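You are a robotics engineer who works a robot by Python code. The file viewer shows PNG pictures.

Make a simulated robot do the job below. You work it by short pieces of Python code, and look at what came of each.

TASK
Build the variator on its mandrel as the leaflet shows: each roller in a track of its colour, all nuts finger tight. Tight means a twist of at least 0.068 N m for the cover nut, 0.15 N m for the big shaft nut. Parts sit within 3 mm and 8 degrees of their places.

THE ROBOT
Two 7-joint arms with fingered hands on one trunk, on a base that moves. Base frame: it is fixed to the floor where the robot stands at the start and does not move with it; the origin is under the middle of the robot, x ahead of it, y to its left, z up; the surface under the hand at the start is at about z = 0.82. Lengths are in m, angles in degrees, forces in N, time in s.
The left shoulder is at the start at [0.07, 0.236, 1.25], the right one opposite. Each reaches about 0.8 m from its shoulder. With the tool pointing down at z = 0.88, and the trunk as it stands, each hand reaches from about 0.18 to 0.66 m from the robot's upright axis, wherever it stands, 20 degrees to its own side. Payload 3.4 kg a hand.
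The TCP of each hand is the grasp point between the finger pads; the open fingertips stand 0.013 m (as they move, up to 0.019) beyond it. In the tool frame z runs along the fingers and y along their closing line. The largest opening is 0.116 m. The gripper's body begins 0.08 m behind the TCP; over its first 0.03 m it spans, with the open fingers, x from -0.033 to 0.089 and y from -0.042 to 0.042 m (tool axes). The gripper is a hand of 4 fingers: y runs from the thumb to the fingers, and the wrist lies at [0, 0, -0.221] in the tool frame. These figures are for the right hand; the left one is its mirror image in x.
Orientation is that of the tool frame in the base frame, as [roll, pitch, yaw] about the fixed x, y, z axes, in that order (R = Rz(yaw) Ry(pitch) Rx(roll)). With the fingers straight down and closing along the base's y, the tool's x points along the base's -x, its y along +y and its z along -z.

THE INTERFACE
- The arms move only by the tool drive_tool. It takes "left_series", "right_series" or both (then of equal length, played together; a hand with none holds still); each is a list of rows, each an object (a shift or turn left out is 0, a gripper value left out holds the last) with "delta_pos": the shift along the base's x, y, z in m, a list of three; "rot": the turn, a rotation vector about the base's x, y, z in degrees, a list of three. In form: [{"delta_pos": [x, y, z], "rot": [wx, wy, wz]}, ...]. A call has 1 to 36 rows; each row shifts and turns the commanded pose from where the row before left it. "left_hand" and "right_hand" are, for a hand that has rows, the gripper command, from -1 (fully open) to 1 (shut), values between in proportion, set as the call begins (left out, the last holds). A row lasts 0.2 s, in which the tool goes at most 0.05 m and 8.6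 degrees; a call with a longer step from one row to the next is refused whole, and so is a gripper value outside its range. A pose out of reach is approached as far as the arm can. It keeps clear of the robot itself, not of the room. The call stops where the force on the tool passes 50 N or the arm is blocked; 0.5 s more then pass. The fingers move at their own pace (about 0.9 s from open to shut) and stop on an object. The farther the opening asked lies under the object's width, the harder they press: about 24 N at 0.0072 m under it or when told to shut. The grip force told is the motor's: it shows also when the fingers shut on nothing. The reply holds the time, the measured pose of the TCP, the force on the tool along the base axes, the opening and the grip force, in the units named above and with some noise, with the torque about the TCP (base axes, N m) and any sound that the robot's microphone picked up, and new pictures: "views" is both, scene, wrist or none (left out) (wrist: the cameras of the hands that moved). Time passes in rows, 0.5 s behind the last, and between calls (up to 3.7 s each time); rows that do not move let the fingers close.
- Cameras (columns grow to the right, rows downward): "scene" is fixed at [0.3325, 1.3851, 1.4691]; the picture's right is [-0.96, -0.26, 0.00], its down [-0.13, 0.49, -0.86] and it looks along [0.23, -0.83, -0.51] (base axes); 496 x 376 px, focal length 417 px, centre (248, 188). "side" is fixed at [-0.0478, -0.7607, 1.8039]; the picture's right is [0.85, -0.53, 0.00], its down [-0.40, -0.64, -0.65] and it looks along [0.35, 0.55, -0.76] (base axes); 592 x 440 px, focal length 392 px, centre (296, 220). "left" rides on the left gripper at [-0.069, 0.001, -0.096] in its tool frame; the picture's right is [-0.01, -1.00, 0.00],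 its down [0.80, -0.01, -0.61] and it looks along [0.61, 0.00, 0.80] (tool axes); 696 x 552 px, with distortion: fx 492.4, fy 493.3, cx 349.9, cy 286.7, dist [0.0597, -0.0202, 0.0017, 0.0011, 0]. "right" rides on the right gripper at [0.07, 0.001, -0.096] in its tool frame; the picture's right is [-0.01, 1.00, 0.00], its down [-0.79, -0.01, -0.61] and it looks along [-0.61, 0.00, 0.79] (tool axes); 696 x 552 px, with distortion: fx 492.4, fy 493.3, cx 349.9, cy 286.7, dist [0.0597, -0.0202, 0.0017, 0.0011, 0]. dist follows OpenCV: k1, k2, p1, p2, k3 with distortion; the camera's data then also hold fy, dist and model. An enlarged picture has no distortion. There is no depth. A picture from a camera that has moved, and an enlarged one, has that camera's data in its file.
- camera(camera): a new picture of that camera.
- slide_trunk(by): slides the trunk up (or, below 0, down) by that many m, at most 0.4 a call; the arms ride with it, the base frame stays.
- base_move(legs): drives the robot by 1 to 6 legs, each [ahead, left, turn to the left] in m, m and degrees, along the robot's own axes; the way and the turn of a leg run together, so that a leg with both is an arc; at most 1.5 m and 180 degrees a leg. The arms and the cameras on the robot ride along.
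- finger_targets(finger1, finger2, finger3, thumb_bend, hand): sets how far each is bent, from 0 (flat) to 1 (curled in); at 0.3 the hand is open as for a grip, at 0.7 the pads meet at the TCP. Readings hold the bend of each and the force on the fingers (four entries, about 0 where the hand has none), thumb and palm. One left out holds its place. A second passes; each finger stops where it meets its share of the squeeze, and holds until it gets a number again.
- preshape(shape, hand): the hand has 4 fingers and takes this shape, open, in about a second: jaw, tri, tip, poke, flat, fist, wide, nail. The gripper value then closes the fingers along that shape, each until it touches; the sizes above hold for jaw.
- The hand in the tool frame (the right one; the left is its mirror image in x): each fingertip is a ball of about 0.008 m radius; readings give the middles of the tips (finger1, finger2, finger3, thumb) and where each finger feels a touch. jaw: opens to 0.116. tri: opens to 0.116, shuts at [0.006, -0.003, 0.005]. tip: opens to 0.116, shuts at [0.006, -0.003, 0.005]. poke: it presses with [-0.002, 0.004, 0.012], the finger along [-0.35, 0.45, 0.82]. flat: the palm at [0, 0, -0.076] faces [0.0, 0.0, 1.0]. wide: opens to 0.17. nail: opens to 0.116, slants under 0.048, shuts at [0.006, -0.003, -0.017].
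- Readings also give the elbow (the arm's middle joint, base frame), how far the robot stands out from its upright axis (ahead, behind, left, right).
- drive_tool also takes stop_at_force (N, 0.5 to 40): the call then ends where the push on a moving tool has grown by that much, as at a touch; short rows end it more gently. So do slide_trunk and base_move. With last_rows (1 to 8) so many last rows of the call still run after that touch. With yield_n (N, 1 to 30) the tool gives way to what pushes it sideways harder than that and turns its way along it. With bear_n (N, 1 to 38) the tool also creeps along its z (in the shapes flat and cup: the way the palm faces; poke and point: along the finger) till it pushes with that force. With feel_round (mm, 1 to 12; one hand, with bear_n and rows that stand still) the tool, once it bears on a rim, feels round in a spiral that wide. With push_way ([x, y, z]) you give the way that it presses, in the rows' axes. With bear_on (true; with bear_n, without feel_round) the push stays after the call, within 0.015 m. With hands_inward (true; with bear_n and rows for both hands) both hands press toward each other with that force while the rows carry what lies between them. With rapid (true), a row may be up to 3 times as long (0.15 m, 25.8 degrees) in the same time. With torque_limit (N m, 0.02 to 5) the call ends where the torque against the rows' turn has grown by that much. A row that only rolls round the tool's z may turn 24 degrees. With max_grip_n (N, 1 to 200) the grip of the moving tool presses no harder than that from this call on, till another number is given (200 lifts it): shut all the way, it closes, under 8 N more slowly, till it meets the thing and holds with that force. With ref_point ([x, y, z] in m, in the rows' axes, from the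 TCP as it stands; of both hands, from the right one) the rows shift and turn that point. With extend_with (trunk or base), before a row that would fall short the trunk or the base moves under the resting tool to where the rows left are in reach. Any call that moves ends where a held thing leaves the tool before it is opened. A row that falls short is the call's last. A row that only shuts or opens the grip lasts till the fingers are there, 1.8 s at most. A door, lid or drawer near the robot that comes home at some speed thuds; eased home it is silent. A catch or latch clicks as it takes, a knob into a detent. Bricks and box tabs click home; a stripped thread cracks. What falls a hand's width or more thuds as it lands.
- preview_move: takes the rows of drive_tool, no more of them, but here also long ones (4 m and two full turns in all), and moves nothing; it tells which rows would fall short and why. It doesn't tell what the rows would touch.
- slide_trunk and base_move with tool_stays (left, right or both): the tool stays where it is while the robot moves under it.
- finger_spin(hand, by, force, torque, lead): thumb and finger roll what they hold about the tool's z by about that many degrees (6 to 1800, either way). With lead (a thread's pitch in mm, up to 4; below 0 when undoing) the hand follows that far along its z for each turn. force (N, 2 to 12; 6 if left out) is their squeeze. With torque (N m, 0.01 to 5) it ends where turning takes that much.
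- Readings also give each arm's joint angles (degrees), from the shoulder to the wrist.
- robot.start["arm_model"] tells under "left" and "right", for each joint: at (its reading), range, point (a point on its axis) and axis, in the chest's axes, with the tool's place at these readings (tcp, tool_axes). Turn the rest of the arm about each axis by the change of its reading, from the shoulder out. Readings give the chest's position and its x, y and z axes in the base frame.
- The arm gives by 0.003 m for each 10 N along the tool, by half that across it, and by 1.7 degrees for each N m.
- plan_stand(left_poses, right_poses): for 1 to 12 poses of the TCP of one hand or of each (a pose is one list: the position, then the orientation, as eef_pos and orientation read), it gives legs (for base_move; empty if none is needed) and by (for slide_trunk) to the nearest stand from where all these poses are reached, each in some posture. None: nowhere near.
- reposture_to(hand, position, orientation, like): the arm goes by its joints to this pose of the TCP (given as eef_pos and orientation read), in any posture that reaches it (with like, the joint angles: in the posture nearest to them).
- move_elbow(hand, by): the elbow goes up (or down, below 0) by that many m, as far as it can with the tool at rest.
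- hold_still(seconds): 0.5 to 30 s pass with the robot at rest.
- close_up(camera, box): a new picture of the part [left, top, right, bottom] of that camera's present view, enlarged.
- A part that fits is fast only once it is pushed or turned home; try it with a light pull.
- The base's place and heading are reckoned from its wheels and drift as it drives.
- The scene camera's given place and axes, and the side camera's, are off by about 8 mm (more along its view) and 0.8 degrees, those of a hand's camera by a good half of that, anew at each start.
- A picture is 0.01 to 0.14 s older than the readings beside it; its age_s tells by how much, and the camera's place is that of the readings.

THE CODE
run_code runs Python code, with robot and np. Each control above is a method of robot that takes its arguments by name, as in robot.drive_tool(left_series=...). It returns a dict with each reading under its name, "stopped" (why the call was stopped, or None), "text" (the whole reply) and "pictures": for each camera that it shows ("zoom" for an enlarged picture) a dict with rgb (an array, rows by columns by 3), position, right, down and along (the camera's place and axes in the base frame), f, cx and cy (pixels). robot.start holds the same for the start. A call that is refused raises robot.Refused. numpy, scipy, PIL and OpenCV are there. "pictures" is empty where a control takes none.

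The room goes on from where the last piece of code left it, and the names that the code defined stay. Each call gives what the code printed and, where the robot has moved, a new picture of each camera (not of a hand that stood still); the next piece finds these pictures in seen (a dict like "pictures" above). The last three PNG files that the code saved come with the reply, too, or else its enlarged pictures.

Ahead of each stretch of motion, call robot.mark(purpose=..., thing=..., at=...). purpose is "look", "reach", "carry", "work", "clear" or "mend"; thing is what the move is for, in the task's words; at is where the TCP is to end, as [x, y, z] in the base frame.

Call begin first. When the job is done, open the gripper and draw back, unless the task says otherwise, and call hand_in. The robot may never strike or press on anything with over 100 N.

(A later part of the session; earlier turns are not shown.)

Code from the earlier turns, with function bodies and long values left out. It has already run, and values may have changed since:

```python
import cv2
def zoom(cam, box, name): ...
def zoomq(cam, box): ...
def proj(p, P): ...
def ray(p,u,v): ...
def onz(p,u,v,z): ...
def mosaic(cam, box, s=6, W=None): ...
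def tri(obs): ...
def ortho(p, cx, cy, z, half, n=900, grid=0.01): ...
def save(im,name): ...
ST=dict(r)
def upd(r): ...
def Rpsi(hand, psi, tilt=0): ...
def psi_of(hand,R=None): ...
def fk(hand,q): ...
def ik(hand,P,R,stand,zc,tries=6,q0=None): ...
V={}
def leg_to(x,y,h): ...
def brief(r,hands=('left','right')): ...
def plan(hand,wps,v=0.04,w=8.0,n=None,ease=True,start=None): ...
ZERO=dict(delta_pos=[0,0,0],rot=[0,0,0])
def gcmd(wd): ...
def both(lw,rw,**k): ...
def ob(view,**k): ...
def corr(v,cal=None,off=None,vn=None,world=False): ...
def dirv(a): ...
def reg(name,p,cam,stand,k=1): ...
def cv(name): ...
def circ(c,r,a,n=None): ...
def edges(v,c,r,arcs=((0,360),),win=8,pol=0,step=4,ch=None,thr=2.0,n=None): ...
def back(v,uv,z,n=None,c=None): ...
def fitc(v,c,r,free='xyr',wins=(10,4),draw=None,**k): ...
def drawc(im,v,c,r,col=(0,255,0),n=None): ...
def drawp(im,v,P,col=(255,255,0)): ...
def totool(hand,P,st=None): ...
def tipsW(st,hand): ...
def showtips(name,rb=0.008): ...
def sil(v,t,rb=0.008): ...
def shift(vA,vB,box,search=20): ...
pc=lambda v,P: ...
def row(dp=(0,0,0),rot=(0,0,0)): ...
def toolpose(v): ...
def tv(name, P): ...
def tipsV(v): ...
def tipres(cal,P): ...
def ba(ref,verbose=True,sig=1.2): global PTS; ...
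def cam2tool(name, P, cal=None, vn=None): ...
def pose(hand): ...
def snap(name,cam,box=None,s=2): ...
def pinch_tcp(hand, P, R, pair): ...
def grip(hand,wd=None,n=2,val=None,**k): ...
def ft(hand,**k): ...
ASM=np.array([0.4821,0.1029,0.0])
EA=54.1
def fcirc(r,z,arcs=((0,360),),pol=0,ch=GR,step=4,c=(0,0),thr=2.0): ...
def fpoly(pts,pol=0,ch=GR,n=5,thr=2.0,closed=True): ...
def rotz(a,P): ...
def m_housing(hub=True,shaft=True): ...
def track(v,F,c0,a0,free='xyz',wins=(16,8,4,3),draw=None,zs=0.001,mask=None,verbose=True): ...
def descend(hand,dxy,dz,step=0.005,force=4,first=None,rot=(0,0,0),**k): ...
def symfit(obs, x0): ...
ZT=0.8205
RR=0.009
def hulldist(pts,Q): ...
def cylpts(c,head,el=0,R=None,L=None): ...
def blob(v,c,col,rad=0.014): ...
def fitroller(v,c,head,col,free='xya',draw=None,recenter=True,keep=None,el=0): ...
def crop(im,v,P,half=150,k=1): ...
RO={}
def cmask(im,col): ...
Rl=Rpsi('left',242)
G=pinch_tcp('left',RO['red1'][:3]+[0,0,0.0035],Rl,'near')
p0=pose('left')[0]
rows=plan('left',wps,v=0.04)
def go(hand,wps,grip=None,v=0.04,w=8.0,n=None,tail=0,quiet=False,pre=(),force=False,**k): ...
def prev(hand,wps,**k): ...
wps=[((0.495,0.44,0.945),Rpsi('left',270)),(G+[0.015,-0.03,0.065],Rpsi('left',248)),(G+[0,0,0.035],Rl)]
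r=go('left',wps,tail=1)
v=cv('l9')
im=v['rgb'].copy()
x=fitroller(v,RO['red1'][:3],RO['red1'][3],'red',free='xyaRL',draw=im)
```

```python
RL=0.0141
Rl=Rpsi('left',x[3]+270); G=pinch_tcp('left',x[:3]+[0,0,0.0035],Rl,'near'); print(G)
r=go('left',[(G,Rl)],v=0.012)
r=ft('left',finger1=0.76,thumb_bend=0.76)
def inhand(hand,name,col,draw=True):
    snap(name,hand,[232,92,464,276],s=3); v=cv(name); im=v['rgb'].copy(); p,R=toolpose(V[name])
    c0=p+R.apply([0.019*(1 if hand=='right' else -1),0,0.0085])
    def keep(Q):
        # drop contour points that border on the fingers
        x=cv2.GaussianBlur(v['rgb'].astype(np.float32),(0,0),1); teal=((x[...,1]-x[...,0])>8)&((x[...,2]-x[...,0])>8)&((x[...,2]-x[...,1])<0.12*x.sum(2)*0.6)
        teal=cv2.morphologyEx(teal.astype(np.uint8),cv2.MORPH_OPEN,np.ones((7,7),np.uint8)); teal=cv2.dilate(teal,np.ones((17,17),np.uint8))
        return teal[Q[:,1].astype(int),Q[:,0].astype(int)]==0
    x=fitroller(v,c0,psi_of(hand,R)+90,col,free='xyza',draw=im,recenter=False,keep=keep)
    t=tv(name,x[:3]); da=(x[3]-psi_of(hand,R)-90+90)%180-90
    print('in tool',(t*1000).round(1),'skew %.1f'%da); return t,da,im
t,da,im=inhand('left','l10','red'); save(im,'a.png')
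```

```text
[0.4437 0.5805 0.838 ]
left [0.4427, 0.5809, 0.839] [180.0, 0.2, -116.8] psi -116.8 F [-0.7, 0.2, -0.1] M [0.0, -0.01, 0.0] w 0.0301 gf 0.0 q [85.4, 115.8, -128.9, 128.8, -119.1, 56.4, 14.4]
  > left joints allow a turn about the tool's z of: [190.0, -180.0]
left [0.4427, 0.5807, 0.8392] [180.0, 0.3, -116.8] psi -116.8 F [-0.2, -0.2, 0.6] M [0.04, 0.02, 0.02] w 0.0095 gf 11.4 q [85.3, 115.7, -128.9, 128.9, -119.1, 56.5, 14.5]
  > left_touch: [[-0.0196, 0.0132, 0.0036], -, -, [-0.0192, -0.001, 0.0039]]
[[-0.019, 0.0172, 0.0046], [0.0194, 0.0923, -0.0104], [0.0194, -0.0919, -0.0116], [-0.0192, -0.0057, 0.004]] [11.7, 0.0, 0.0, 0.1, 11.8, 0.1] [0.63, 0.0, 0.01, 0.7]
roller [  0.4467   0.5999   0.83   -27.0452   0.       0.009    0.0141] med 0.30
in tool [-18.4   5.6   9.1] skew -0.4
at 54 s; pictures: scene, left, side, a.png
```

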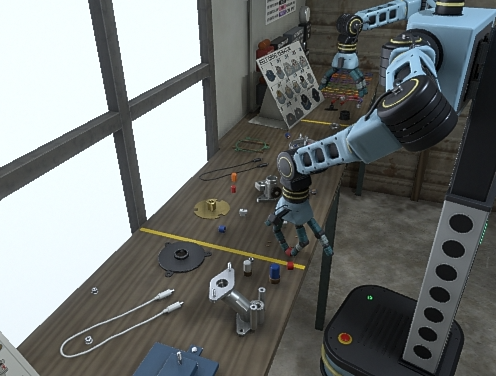

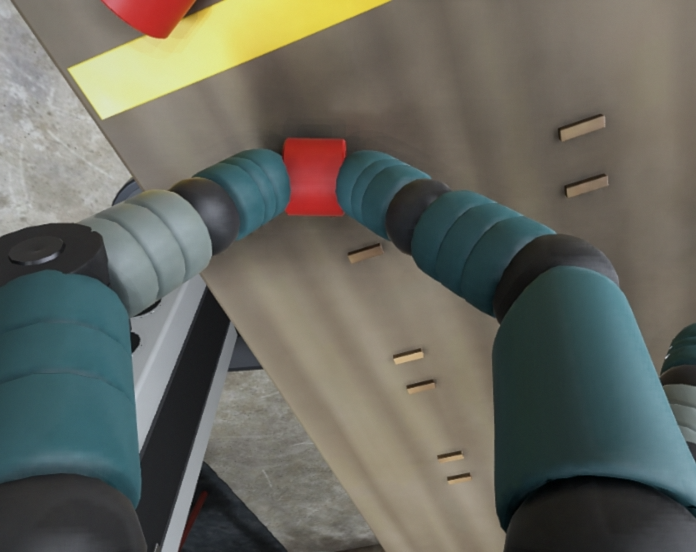

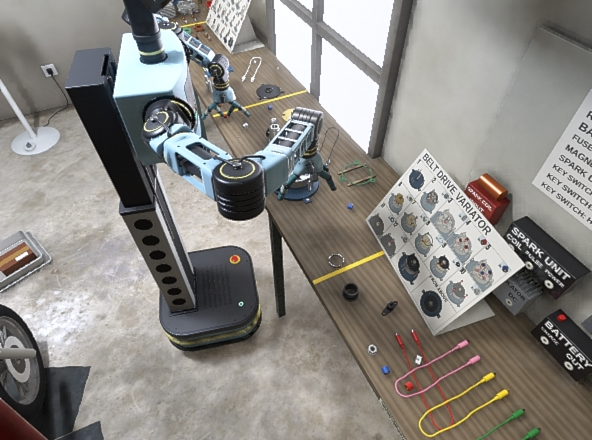

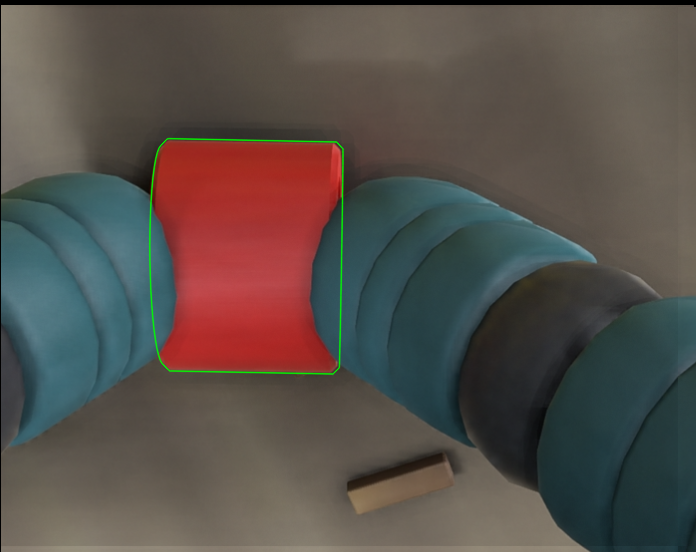

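```python
RS=0.0284
def roller_target(hand,ang,psi,t,zc,c=None):
    c=ASM if c is None else c
    R=Rpsi(hand,psi); P=np.r_[c[:2],0]+RS*dirv(ang)+[0,0,zc+c[2]]
    return P-R.apply(t),R
T,Rl=roller_target('left',EA-30,EA+150-da,t,0.8745); print(T)
robot.mark(purpose="carry",thing="red roller",at=[float(x) for x in T])
p0=pose('left')[0]
wps=[(p0+[0.004,-0.008,0.04],None),((0.505,0.45,0.945),Rpsi('left',232)),((0.505,0.2,0.962),Rpsi('left',208)),(T+[0,0,0.068],Rl),(T+[0,0,0.024],Rl)]
r=go('left',wps,tail=1); print(r['left_fingertips'],r['left_finger forces'])
def look_asm(hand,name,F,box=(0,0,696,460),s=2,free='xyz',wins=(20,10,5,3)):
    snap(name,hand,list(box),s=s); v=cv(name); im=v['rgb'].copy()
    c,a=track(v,F,ASM,EA,free=free,draw=im,wins=wins); return c,a,im,v
c,a,im,v=look_asm('left','l11',m_housing(hub=False))
t,da,iz=inhand('left','l11z','red')
p,R=toolpose(V['l11']); rc=p+R.apply(t); d=rotz(-(EA-30),rc-c); print('roller in track frame',d)
save(im,'a.png'); save(iz,'b.png')
```

```text
[0.4936 0.1017 0.8836]
left [0.4931, 0.1011, 0.905] [179.7, -0.1, -155.1] psi -155.1 F [-0.5, 0.9, 0.1] M [-0.01, 0.02, -0.02] w 0.0092 gf 11.5 q [84.8, 14.1, -105.5, 93.0, -96.1, 73.7, 34.9]
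  > left_touch: [[-0.0193, 0.0131, 0.0041], -, -, [-0.0193, -0.0015, 0.0053]]
  > left joints allow a turn about the tool's z of: [200.0, -140.0]
[[-0.019, 0.0172, 0.0046], [0.0194, 0.0923, -0.0104], [0.0194, -0.0919, -0.0116], [-0.0188, -0.0057, 0.005]] [11.2, 0.0, 0.0, 0.0, 11.1, 0.0]
track [ 0.4834  0.1023 -0.0002 54.1   ] inl 84/101 med 0.52
roller [  0.5076   0.1148   0.8943 -64.9182   0.       0.009    0.0141] med 0.23
in tool [-17.8   5.9  11.7] skew 0.2
roller in track frame [0.0272 0.0015 0.8945]
at 59 s; pictures: scene, left, side, a.png, b.png
```

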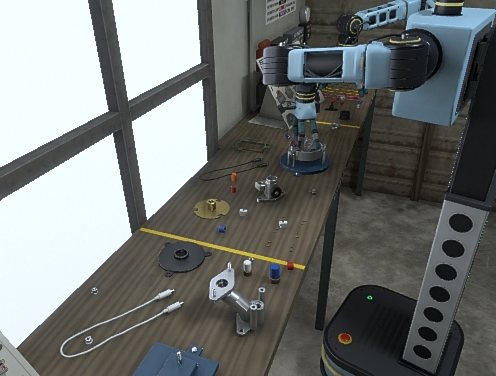

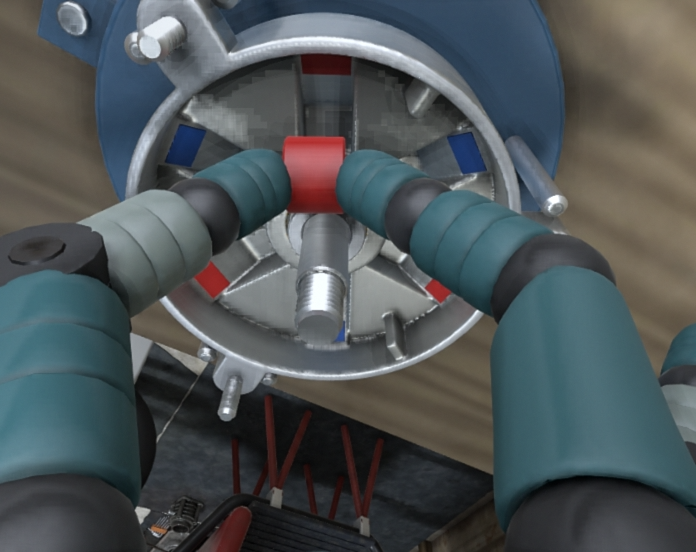

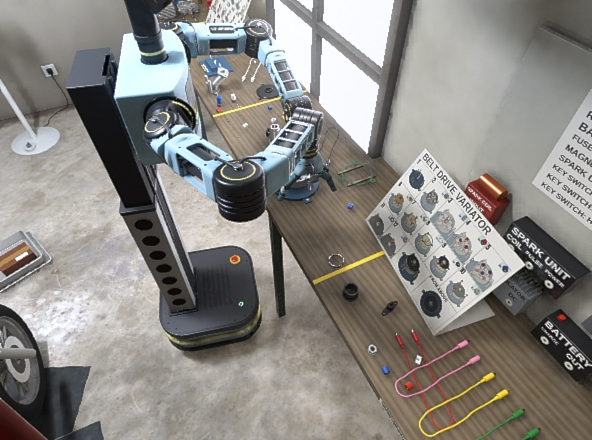

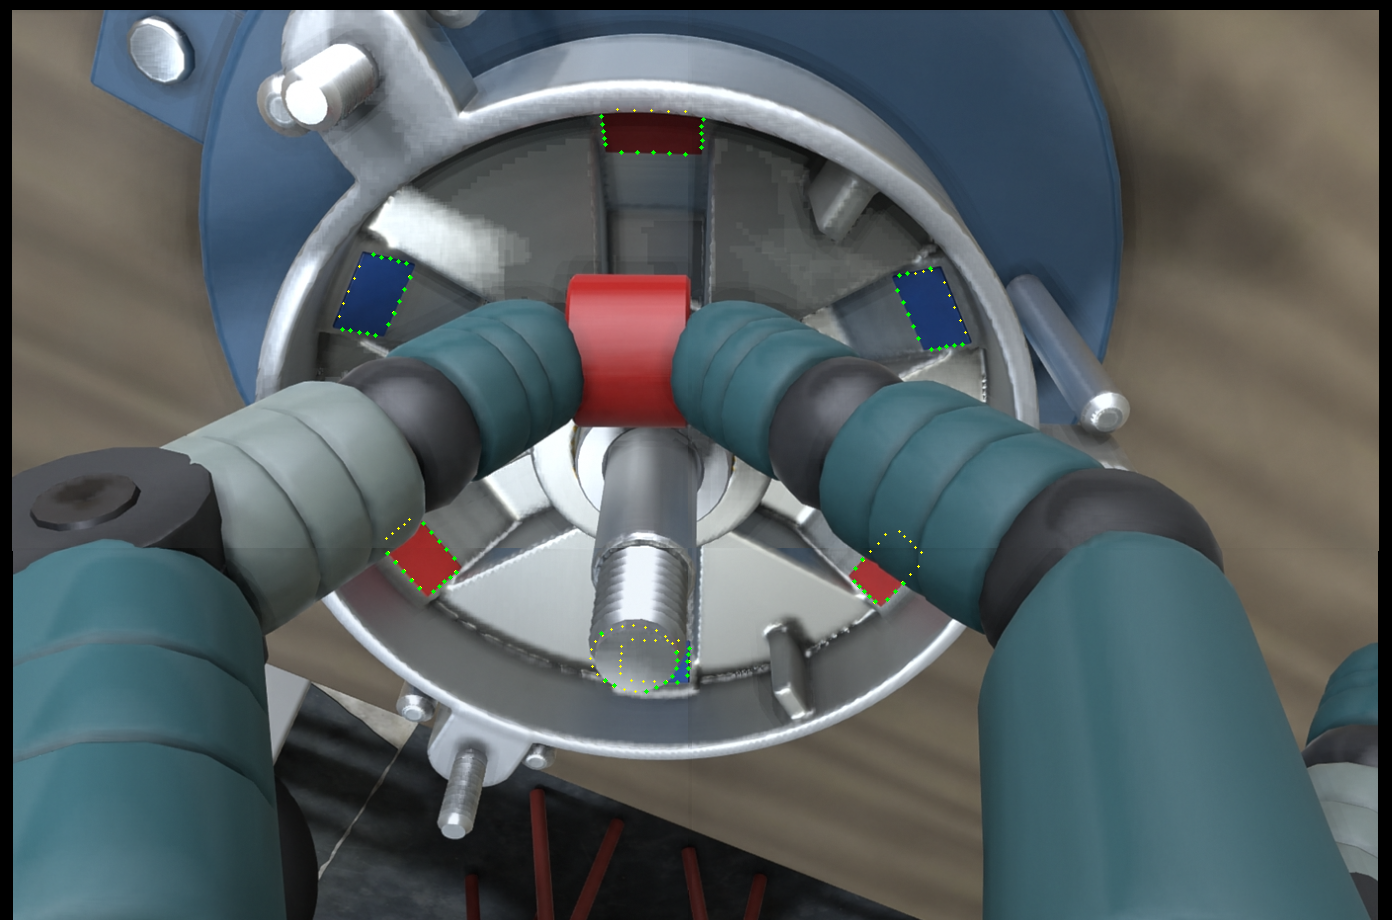

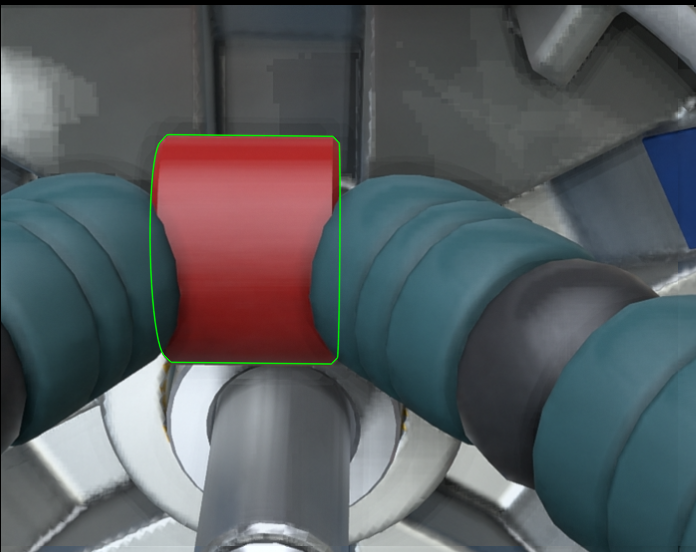

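```python
dxy=rotz(EA-30,[0.0005,-0.0015,0])
r=descend('left',dxy,0.8848-pose('left')[0][2],step=0.004,force=3,rot=(0,0,-0.7))
c,a,im,v=look_asm('left','l12',m_housing(hub=False))
t,da,iz=inhand('left','l12z','red')
p,R=toolpose(V['l12']); rc=p+R.apply(t); d=rotz(-(EA-30),rc-c); print('roller in track frame',d)
save(iz,'b.png')
```

```text
left [0.4941, 0.1017, 0.8859] [-180.0, -0.1, -156.1] psi -156.1 F [-0.1, -0.3, -0.2] M [0.02, -0.03, 0.0] w 0.0092 gf 10.9 q [82.7, 13.4, -106.8, 91.2, -97.9, 71.6, 33.8]
  > left_touch: [[-0.0188, 0.0126, 0.0039], -, -, [-0.019, -0.0009, 0.0047]]
  > left joints allow a turn about the tool's z of: [200.0, -140.0]
[11.3, 0.0, 0.1, 0.0, 11.2, 0.0]
track [ 0.4839  0.1026  0.0003 54.1   ] inl 67/90 med 0.69
roller [  0.508    0.1141   0.8739 -65.754    0.       0.009    0.0141] med 0.36
in tool [-17.4   6.   12.4] skew 0.2
roller in track frame [0.0267 0.0007 0.8735]
at 60 s; pictures: scene, left, side, b.png
```

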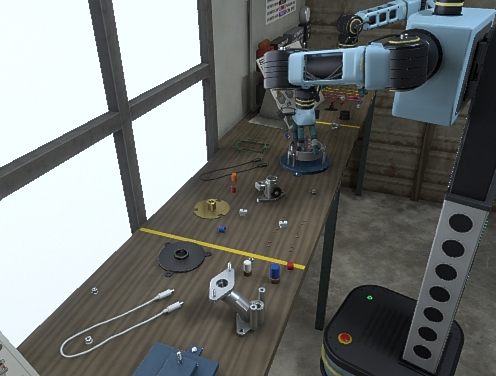

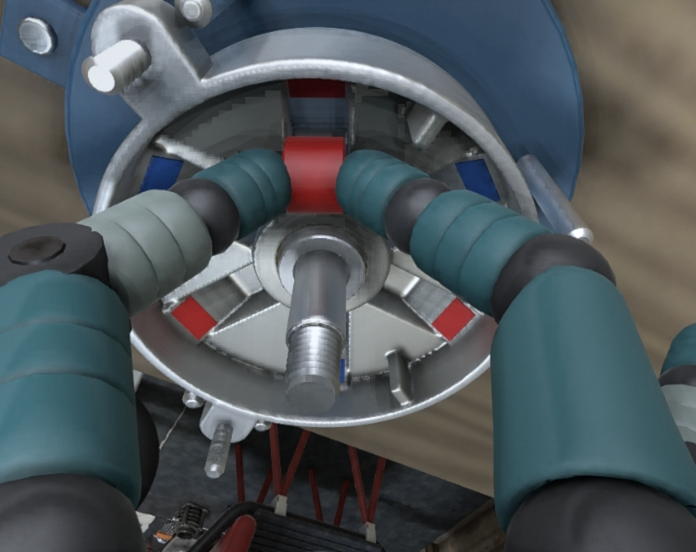

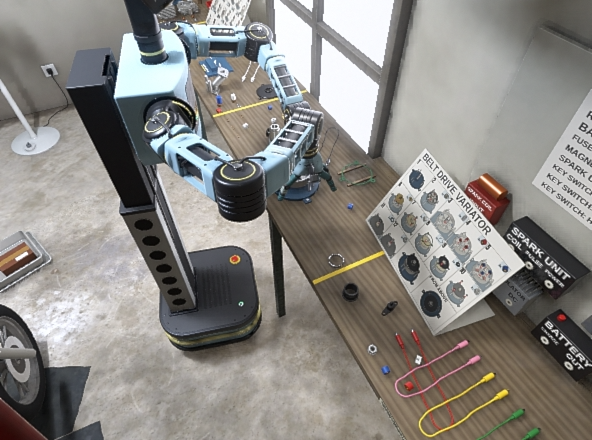

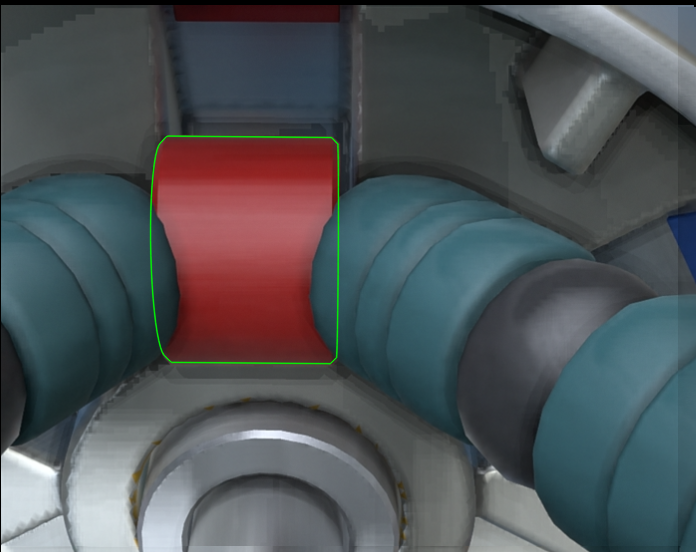

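```python
r=descend('left',rotz(EA-30,[0.0003,-0.0005,0]),-0.0025,step=0.004,force=2.5)
def bend_for(y): return float(0.7-(abs(y)-0.008)/0.144)
def release(hand,half,pair='near'):
    T=np.array(ST[hand+'_fingertips']); i,j=(0,3) if pair=='near' else (1,2); yc=(T[i,1]+T[j,1])/2
    b1=0.7-(yc+half-0.008)/0.144; b2=0.7-(half-yc-0.008)/0.144
    k={'finger1':b1,'thumb_bend':b2} if pair=='near' else {'finger2':b1,'finger3':b2}
    return ft(hand,**{n:round(float(x),3) for n,x in k.items()})
robot.mark(purpose="clear",thing="red roller",at=[0.494,0.102,0.95])
r=release('left',0.0175)
snap('l13','left',[232,92,464,276],s=3); save(V['l13']['rgb'],'a.png')
```

```text
left [0.4937, 0.1004, 0.8843] [-180.0, -0.1, -156.1] psi -156.1 F [-0.2, 0.6, -0.8] M [-0.01, 0.02, 0.0] w 0.0092 gf 11.5 q [82.4, 13.3, -107.0, 90.8, -98.1, 71.4, 33.6]
  > left_touch: [[-0.0186, 0.0133, 0.0035], -, -, [-0.0193, -0.0006, 0.0051]]
  > left joints allow a turn about the tool's z of: [200.0, -140.0]
[11.2, 0.1, 0.0, 0.0, 11.1, 0.0]
left [0.4936, 0.1004, 0.8843] [-179.9, -0.1, -156.1] psi -156.1 F [-0.8, 0.6, 0.8] M [-0.03, 0.01, 0.0] w 0.0225 gf 0.0 q [82.5, 13.3, -107.0, 90.8, -98.1, 71.3, 33.7]
[[-0.0193, 0.0255, 0.0045], [0.0194, 0.0923, -0.0104], [0.0194, -0.0919, -0.0116], [-0.0193, -0.0138, 0.0055]] [0.0, 0.0, 0.0, 0.0, 0.0, 0.0] [0.59, 0.0, 0.01, 0.67]
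at 62 s; pictures: scene, left, side, a.png
```

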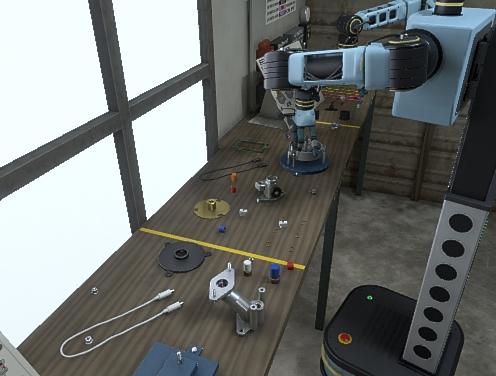

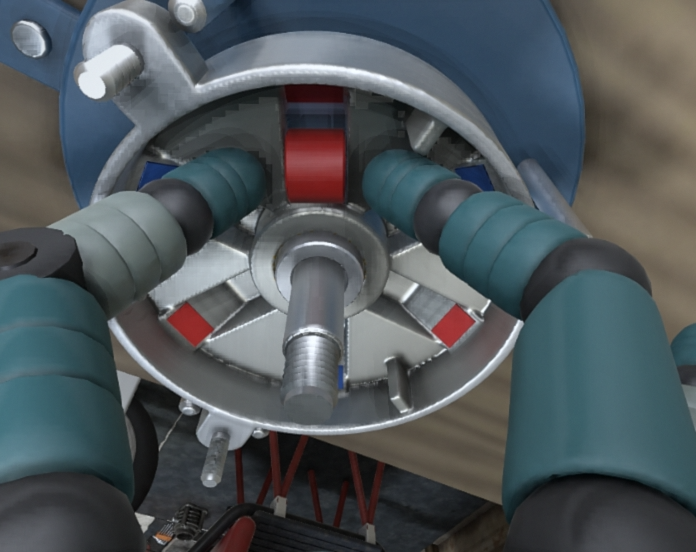

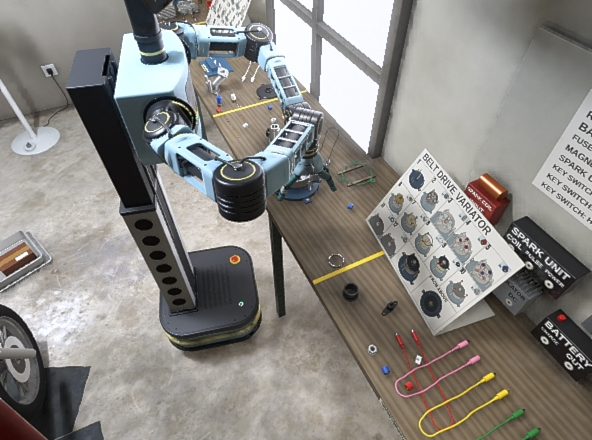

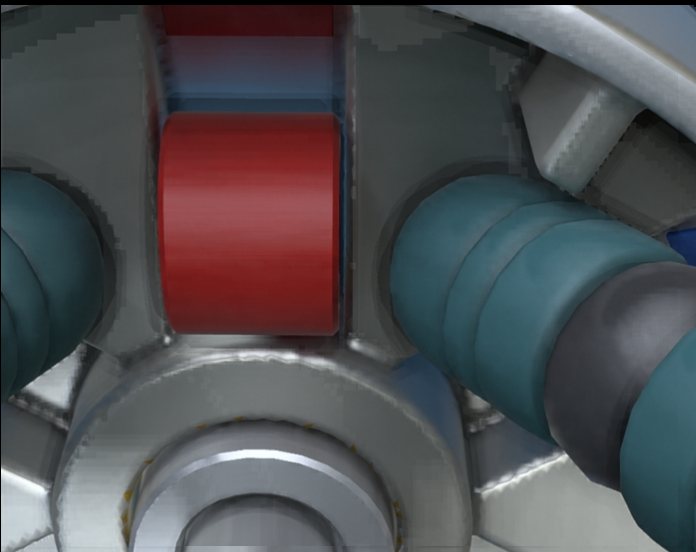

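```python
c,a,im,v=look_asm('left','l13w',m_housing(hub=False))
v=cv('l13'); x=fitroller(v,np.r_[c[:2],0]+0.029*dirv(EA-30)+[0,0,0.868],EA-120,'red',free='xyza',recenter=False); print(rotz(-(EA-30),x[:3]-c))
def pinch_tcp(hand,P,R,pair='near',y=0.0):
    sx=(1 if hand=='right' else -1)*(1 if pair=='near' else -1)
    return np.array(P)-R.apply([0.019*sx,y,0.005])
x=RO['red2']; Rl=Rpsi('left',x[3]+270); G=pinch_tcp('left',x[:3]+[0.0015,-0.001,0.004],Rl,y=0.0058); print(G)
p0=pose('left')[0]
wps=[(p0+[0,0,0.058],None),((0.51,0.22,0.96),Rpsi('left',218)),((0.51,0.45,0.945),Rpsi('left',258)),(G+[0.012,-0.03,0.07],Rpsi('left',280)),(G+[0,0,0.03],Rl)]
robot.mark(purpose="reach",thing="red roller",at=[float(q) for q in G])
r=go('left',wps,tail=1)
snap('l14','left',[232,46,464,230],s=3); v=cv('l14'); im=v['rgb'].copy()
x=fitroller(v,RO['red2'][:3],RO['red2'][3],'red',free='xya',draw=im)
save(im,'a.png')
```

```text
track [ 0.4841  0.1019  0.0006 54.1   ] inl 69/78 med 0.55
roller [  0.5087   0.1131   0.8669 -65.6062   0.       0.009    0.0141] med 0.62
[0.027  0.0002 0.8663]
[0.4471 0.6334 0.8385]
left [0.4476, 0.6346, 0.8685] [179.7, 0.2, -75.3] psi -75.3 F [0.4, -0.7, 0.1] M [-0.02, -0.04, -0.01] w 0.0219 gf 0.0 q [87.5, 125.6, -121.2, 125.6, -109.6, 62.9, 38.8]
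  > left joints allow a turn about the tool's z of: [210.0, -140.0]
roller [ 0.4363  0.6505  0.8295 16.8799  0.      0.009   0.0141] med 0.37
at 67 s; pictures: scene, left, side, a.png
```

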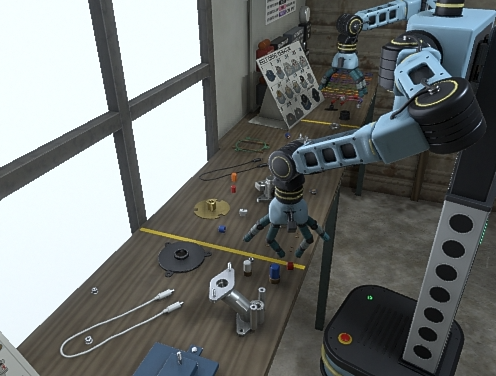

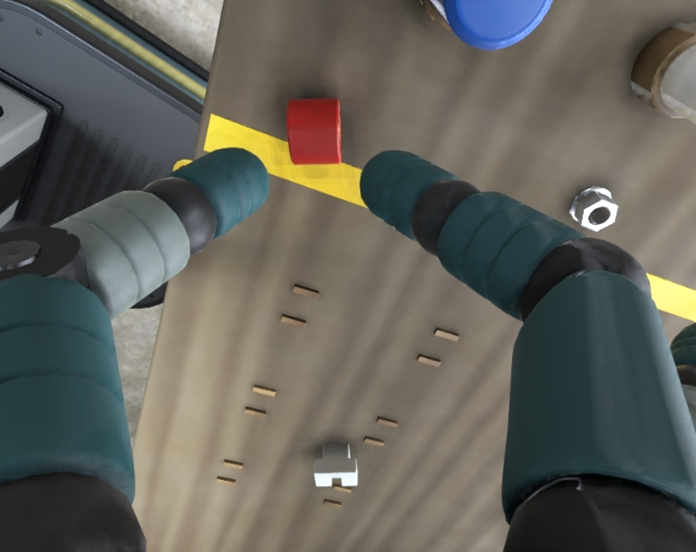

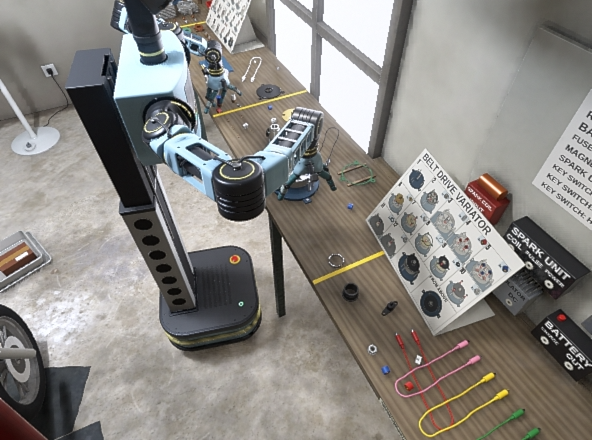

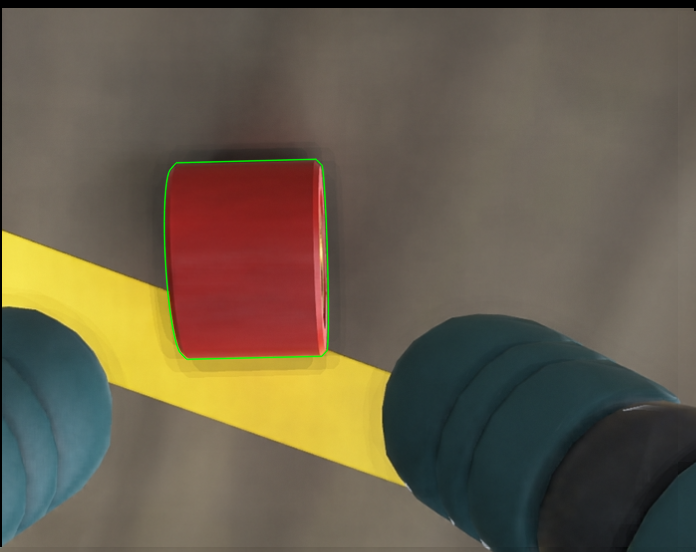

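```python
snap('nut1z','left',[540,165,656,257],s=6); snap('sl2z','left',[280,420,396,512],s=6)
def pick_roller(hand,x,psi,yoff,col,name):
    R=Rpsi(hand,psi); G=pinch_tcp(hand,x[:3]+[0,0,0.0035],R,y=yoff)
    go(hand,[(G,R)],v=0.012)
    ft(hand,finger1=0.76,thumb_bend=0.76)
    return inhand(hand,name,col)
t,da,im=pick_roller('left',x,x[3]+270,0.0058,'red','l15')
save(np.hstack([im,V['nut1z']['rgb'],V['sl2z']['rgb']]),'a.png')
t=np.array([t[0],t[1],0.0103]); T,Rl=roller_target('left',EA+90,EA+270-da,t,0.8735); print(T)
p0=pose('left')[0]
wps=[(p0+[0.004,-0.008,0.04],None),((0.505,0.45,0.945),Rpsi('left',298)),((0.49,0.22,0.962),Rpsi('left',318)),(T+[0,0,0.068],Rl),(T+[0,0,0.024],Rl)]
prev('left',wps)
```

```text
left [0.4448, 0.6329, 0.8375] [-179.8, -0.1, -72.8] psi -72.8 F [-0.4, 0.9, 0.1] M [-0.03, 0.0, 0.01] w 0.0219 gf 0.0 q [87.7, 121.9, -127.8, 122.4, -113.0, 56.3, 43.9]
  > left joints allow a turn about the tool's z of: [220.0, -140.0]
left [0.4446, 0.6328, 0.8375] [-179.9, -0.1, -72.8] psi -72.8 F [0.2, -0.9, 0.0] M [-0.02, 0.02, -0.02] w 0.0095 gf 12.5 q [87.6, 121.9, -127.8, 122.4, -113.0, 56.3, 43.9]
  > left_touch: [[-0.0193, 0.0223, 0.0019], -, -, [-0.0184, 0.008, 0.0005]]
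[[-0.0184, 0.0261, 0.0062], [0.0194, 0.0923, -0.0104], [0.0194, -0.0919, -0.0116], [-0.0187, 0.003, -0.0004]] [12.6, 0.0, 0.1, 0.1, 12.6, 0.0] [0.57, 0.0, 0.01, 0.77]
roller [0.4275 0.6482 0.8316 9.2912 0.     0.009  0.0141] med 1.79
in tool [-19.6  12.9   5.9] skew -7.8
[0.4825 0.1216 0.8838]
17 rows: every row is in reach
at 69 s; pictures: scene, left, side
```

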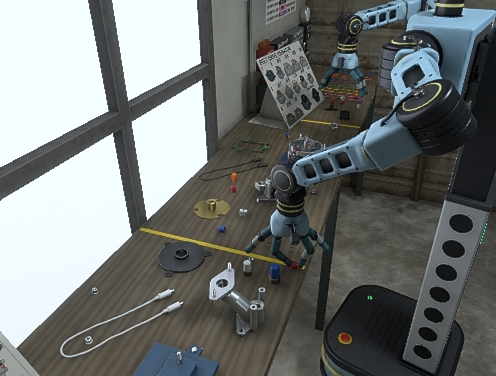

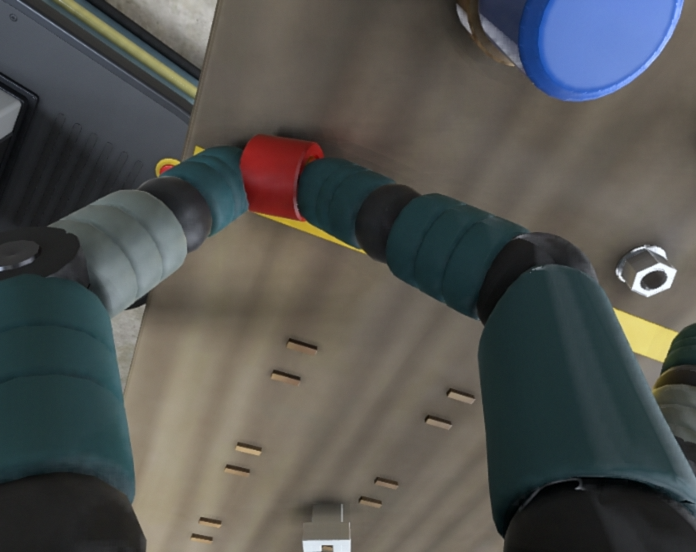

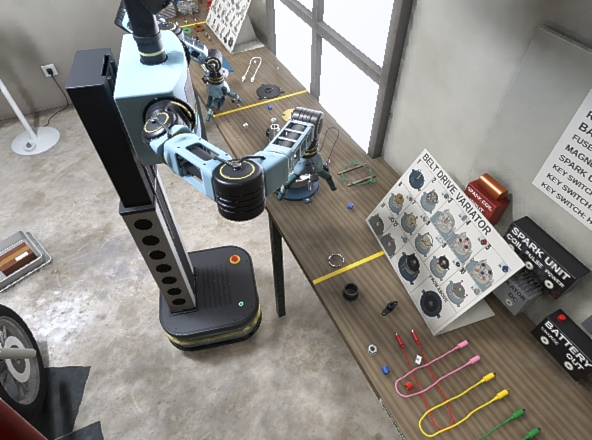

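```python
snap('l15','left',[174,92,406,276],s=3); v=cv('l15'); im=v['rgb'].copy(); p,R=toolpose(V['l15'])
def keepf(v):
    x=cv2.GaussianBlur(v['rgb'].astype(np.float32),(0,0),1); teal=((x[...,1]-x[...,0])>8)&((x[...,2]-x[...,0])>8)&((x[...,2]-x[...,1])<0.072*x.sum(2))
    teal=cv2.morphologyEx(teal.astype(np.uint8),cv2.MORPH_OPEN,np.ones((7,7),np.uint8)); teal=cv2.dilate(teal,np.ones((17,17),np.uint8))
    return lambda Q: teal[Q[:,1].astype(int),Q[:,0].astype(int)]==0
x=fitroller(v,p+R.apply([-0.019,0.014,0.006]),psi_of('left',R)+90,'red',free='xyzae',draw=im,recenter=False,keep=keepf(v),el=10); print(tv('l15',x[:3]))
save(im,'a.png'); save(np.hstack([V['nut1z']['rgb'],V['sl2z']['rgb']]),'b.png')
```

```text
roller [ 0.4274  0.6482  0.8316 18.1072 20.7233  0.009   0.0141] med 0.33
[-0.0197  0.0129  0.0059]
at 69 s; pictures: a.png, b.png
```

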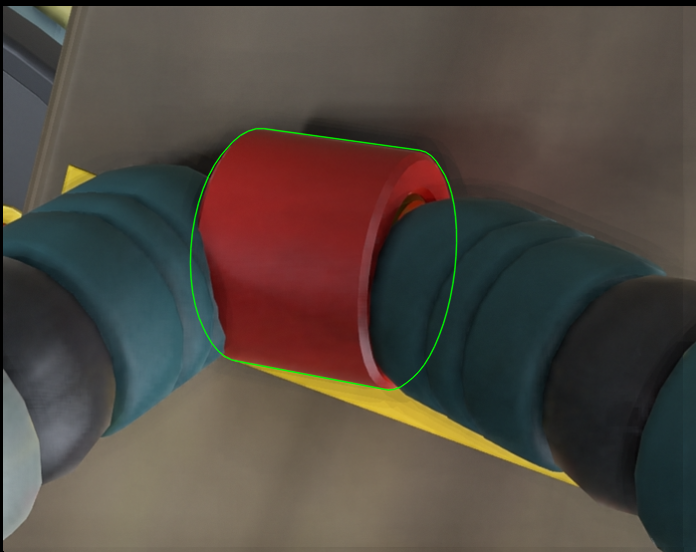

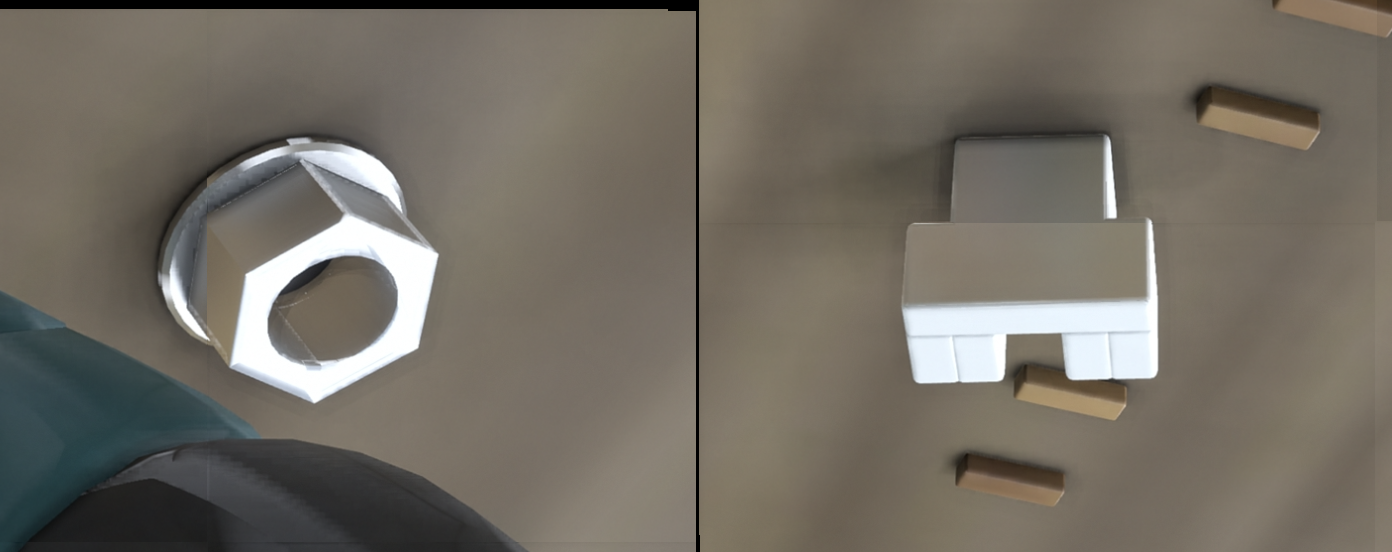

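```python
robot.mark(purpose="mend",thing="red roller",at=[0.436,0.630,0.838])
r=ft('left',finger1=0.555,thumb_bend=0.63)
snap('l16','left',[174,92,406,276],s=3); v=cv('l16'); im=v['rgb'].copy()
x=fitroller(v,[0.43,0.649,ZT+RR],17,'red',free='xya',draw=im,keep=keepf(v)); print(tv('l16',x[:3])); save(im,'a.png')
```

```text
left [0.4446, 0.6329, 0.8375] [-179.9, -0.1, -72.8] psi -72.8 F [-0.2, -0.3, -0.6] M [-0.01, 0.01, 0.0] w 0.0345 gf 0.0 q [87.6, 121.9, -127.8, 122.4, -113.0, 56.3, 43.9]
[[-0.0194, 0.0299, 0.0047], [0.0194, 0.0923, -0.0104], [0.0194, -0.0919, -0.0116], [-0.0194, -0.0188, 0.0054]] [0.1, 0.0, 0.1, 0.0, 0.0, 0.0] [0.55, 0.0, 0.01, 0.63]
roller [ 0.4296  0.6488  0.8295 17.136   0.      0.009   0.0141] med 0.53
[-0.0195  0.0106  0.0081]
at 70 s; pictures: scene, left, side, a.png
```

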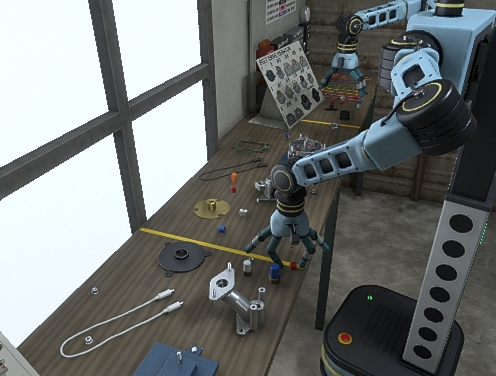

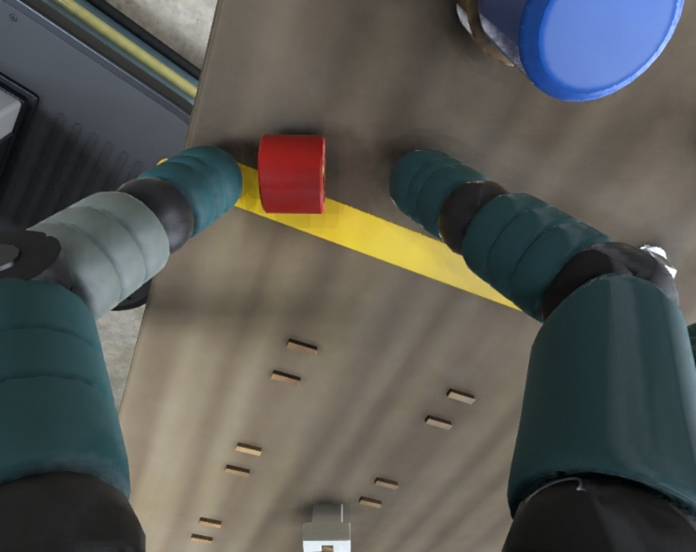

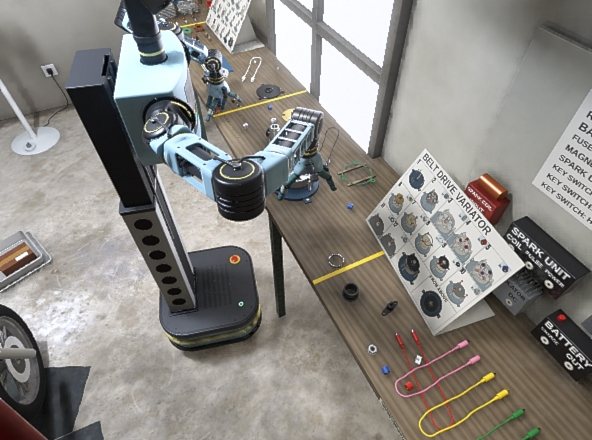

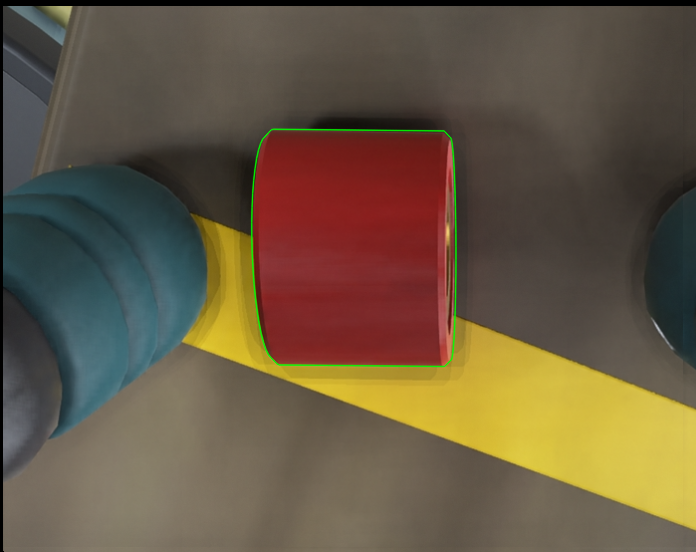

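```python
p,R=pose('left'); r=go('left',[(p+R.apply([-0.0003,0.0096,-0.0004]),None)],v=0.006)
r=ft('left',finger1=0.685,thumb_bend=0.685)
def inhand(hand,name,col):
    snap(name,hand,[232,92,464,276],s=3); v=cv(name); im=v['rgb'].copy(); p,R=toolpose(V[name])
    T=np.array(ST[hand+'_fingertips']); c0=p+R.apply([0.019*(1 if hand=='right' else -1),(T[0,1]+T[3,1])/2,0.0085])
    x=fitroller(v,c0,psi_of(hand,R)+90,col,free='xyzae',draw=im,recenter=False,keep=keepf(v))
    t=tv(name,x[:3]); da=(x[3]-psi_of(hand,R)-90+90)%180-90
    print('in tool',(t*1000).round(1),'skew %.1f el %.1f'%(da,x[4])); return t,da,im
t,da,im=inhand('left','l17','red'); save(im,'a.png')
```

```text
left [0.4358, 0.6292, 0.8366] [-179.9, 0.0, -72.9] psi -72.9 F [0.4, 0.0, -0.4] M [0.0, 0.01, 0.0] w 0.0331 gf 0.2 q [89.3, 123.5, -130.1, 123.3, -115.0, 56.6, 44.1]
  > left joints allow a turn about the tool's z of: [220.0, -140.0]
left [0.4359, 0.6292, 0.8366] [-179.9, -0.1, -72.8] psi -72.8 F [0.1, -0.6, -0.9] M [0.0, 0.03, -0.02] w 0.0103 gf 5.8 q [89.3, 123.5, -130.1, 123.3, -115.0, 56.6, 44.0]
  > left_touch: [[-0.0193, 0.006, 0.0062], -, -, [-0.0187, -0.0079, 0.005]]
[[-0.0192, 0.0122, 0.0058], [0.0194, 0.0923, -0.0104], [0.0194, -0.0919, -0.0116], [-0.0195, -0.0125, 0.0052]] [6.1, 0.1, 0.1, 0.0, 6.1, 0.0] [0.67, 0.0, 0.01, 0.67]
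roller [ 0.4323  0.6486  0.8293 16.2998 -1.0097  0.009   0.0141] med 0.43
in tool [-19.7  -0.7   7.1] skew -0.7 el -1.0
at 72 s; pictures: scene, left, side, a.png
```

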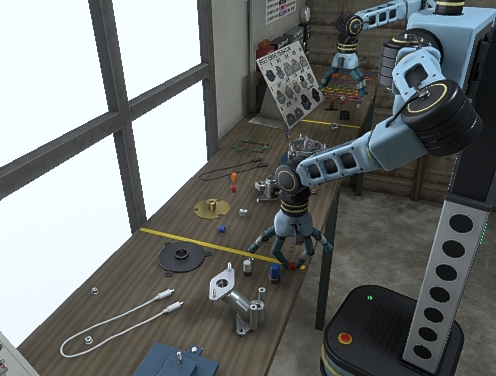

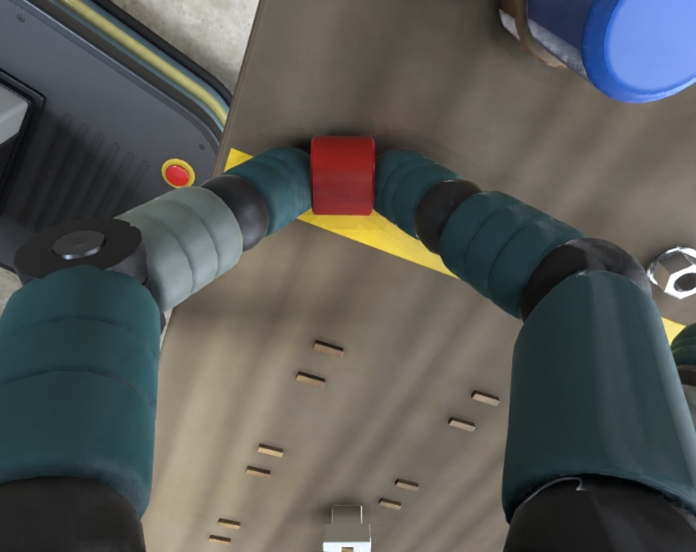

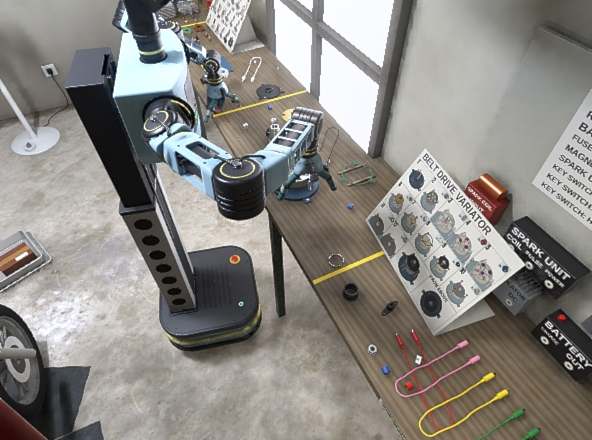

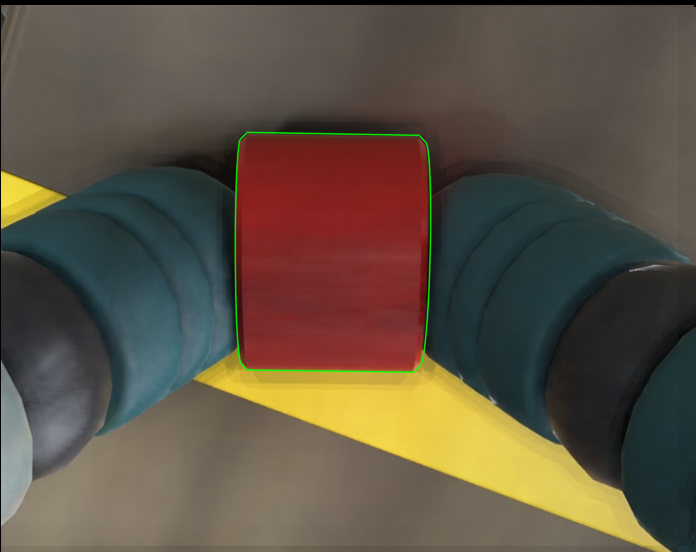

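```python
def hover_roller(hand,ang,name,col,tz):
    c,a,im,v=look_asm(hand,name,m_housing(hub=False))
    t,da,iz=inhand(hand,name+'z',col)
    # depth from the grip is surer than from the size: slide along the ray to that depth
    o=tv(name+'z',cv(name+'z')['position']); t=o+(t-o)*(tz-o[2])/(t[2]-o[2])
    p,R=toolpose(V[name]); d=rotz(-ang,p+R.apply(t)-c); sk=(psi_of(hand,R)+da-ang+90)%180-90
    print('roller in track frame',d,'skew %.1f'%sk); save(np.hstack([cv2.resize(im,None,fx=0.6,fy=0.6,interpolation=cv2.INTER_AREA),iz]),'a.png')
    return d,sk,c
tz=0.0075; t[2]=tz; T,Rl=roller_target('left',EA+90,EA+270-da,t,0.876); print(T)
robot.mark(purpose="carry",thing="red roller",at=[float(q) for q in T])
p0=pose('left')[0]
wps=[(p0+[0.004,-0.008,0.04],None),((0.505,0.45,0.945),Rpsi('left',298)),((0.49,0.22,0.962),Rpsi('left',318)),(T+[0,0,0.068],Rl),(T+[0,0,0.022],Rl)]
r=go('left',wps,tail=1); print(r['left_fingertips'],r['left_finger forces'])
d,sk,c=hover_roller('left',EA+90,'l18','red',tz)
```

```text
[0.4748 0.1076 0.8835]
left [0.4752, 0.107, 0.9054] [-179.8, 0.0, -35.6] psi -35.6 F [0.3, 0.5, -0.8] M [0.01, -0.01, -0.01] w 0.0096 gf 7.7 q [86.6, 14.1, -107.8, 97.2, -96.0, 72.1, 158.7]
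  > left_touch: [[-0.0197, 0.0067, 0.0057], -, -, [-0.019, -0.0069, 0.0046]]
  > left joints allow a turn about the tool's z of: [330.0, -10.0]
[[-0.0191, 0.0125, 0.006], [0.0194, 0.0923, -0.0104], [0.0194, -0.0919, -0.0116], [-0.0189, -0.0116, 0.0053]] [7.6, 0.0, 0.0, 0.0, 7.6, 0.1]
track [ 0.4833  0.1031  0.     54.1   ] inl 77/101 med 0.50
roller [ 0.4612  0.118   0.8973 54.4451 -0.3027  0.009   0.0141] med 0.44
in tool [-18.6   0.1   9.2] skew -0.1 el -0.3
roller in track frame [0.0274 0.0009 0.8989] skew 0.3
at 77 s; pictures: scene, left, side, a.png
```

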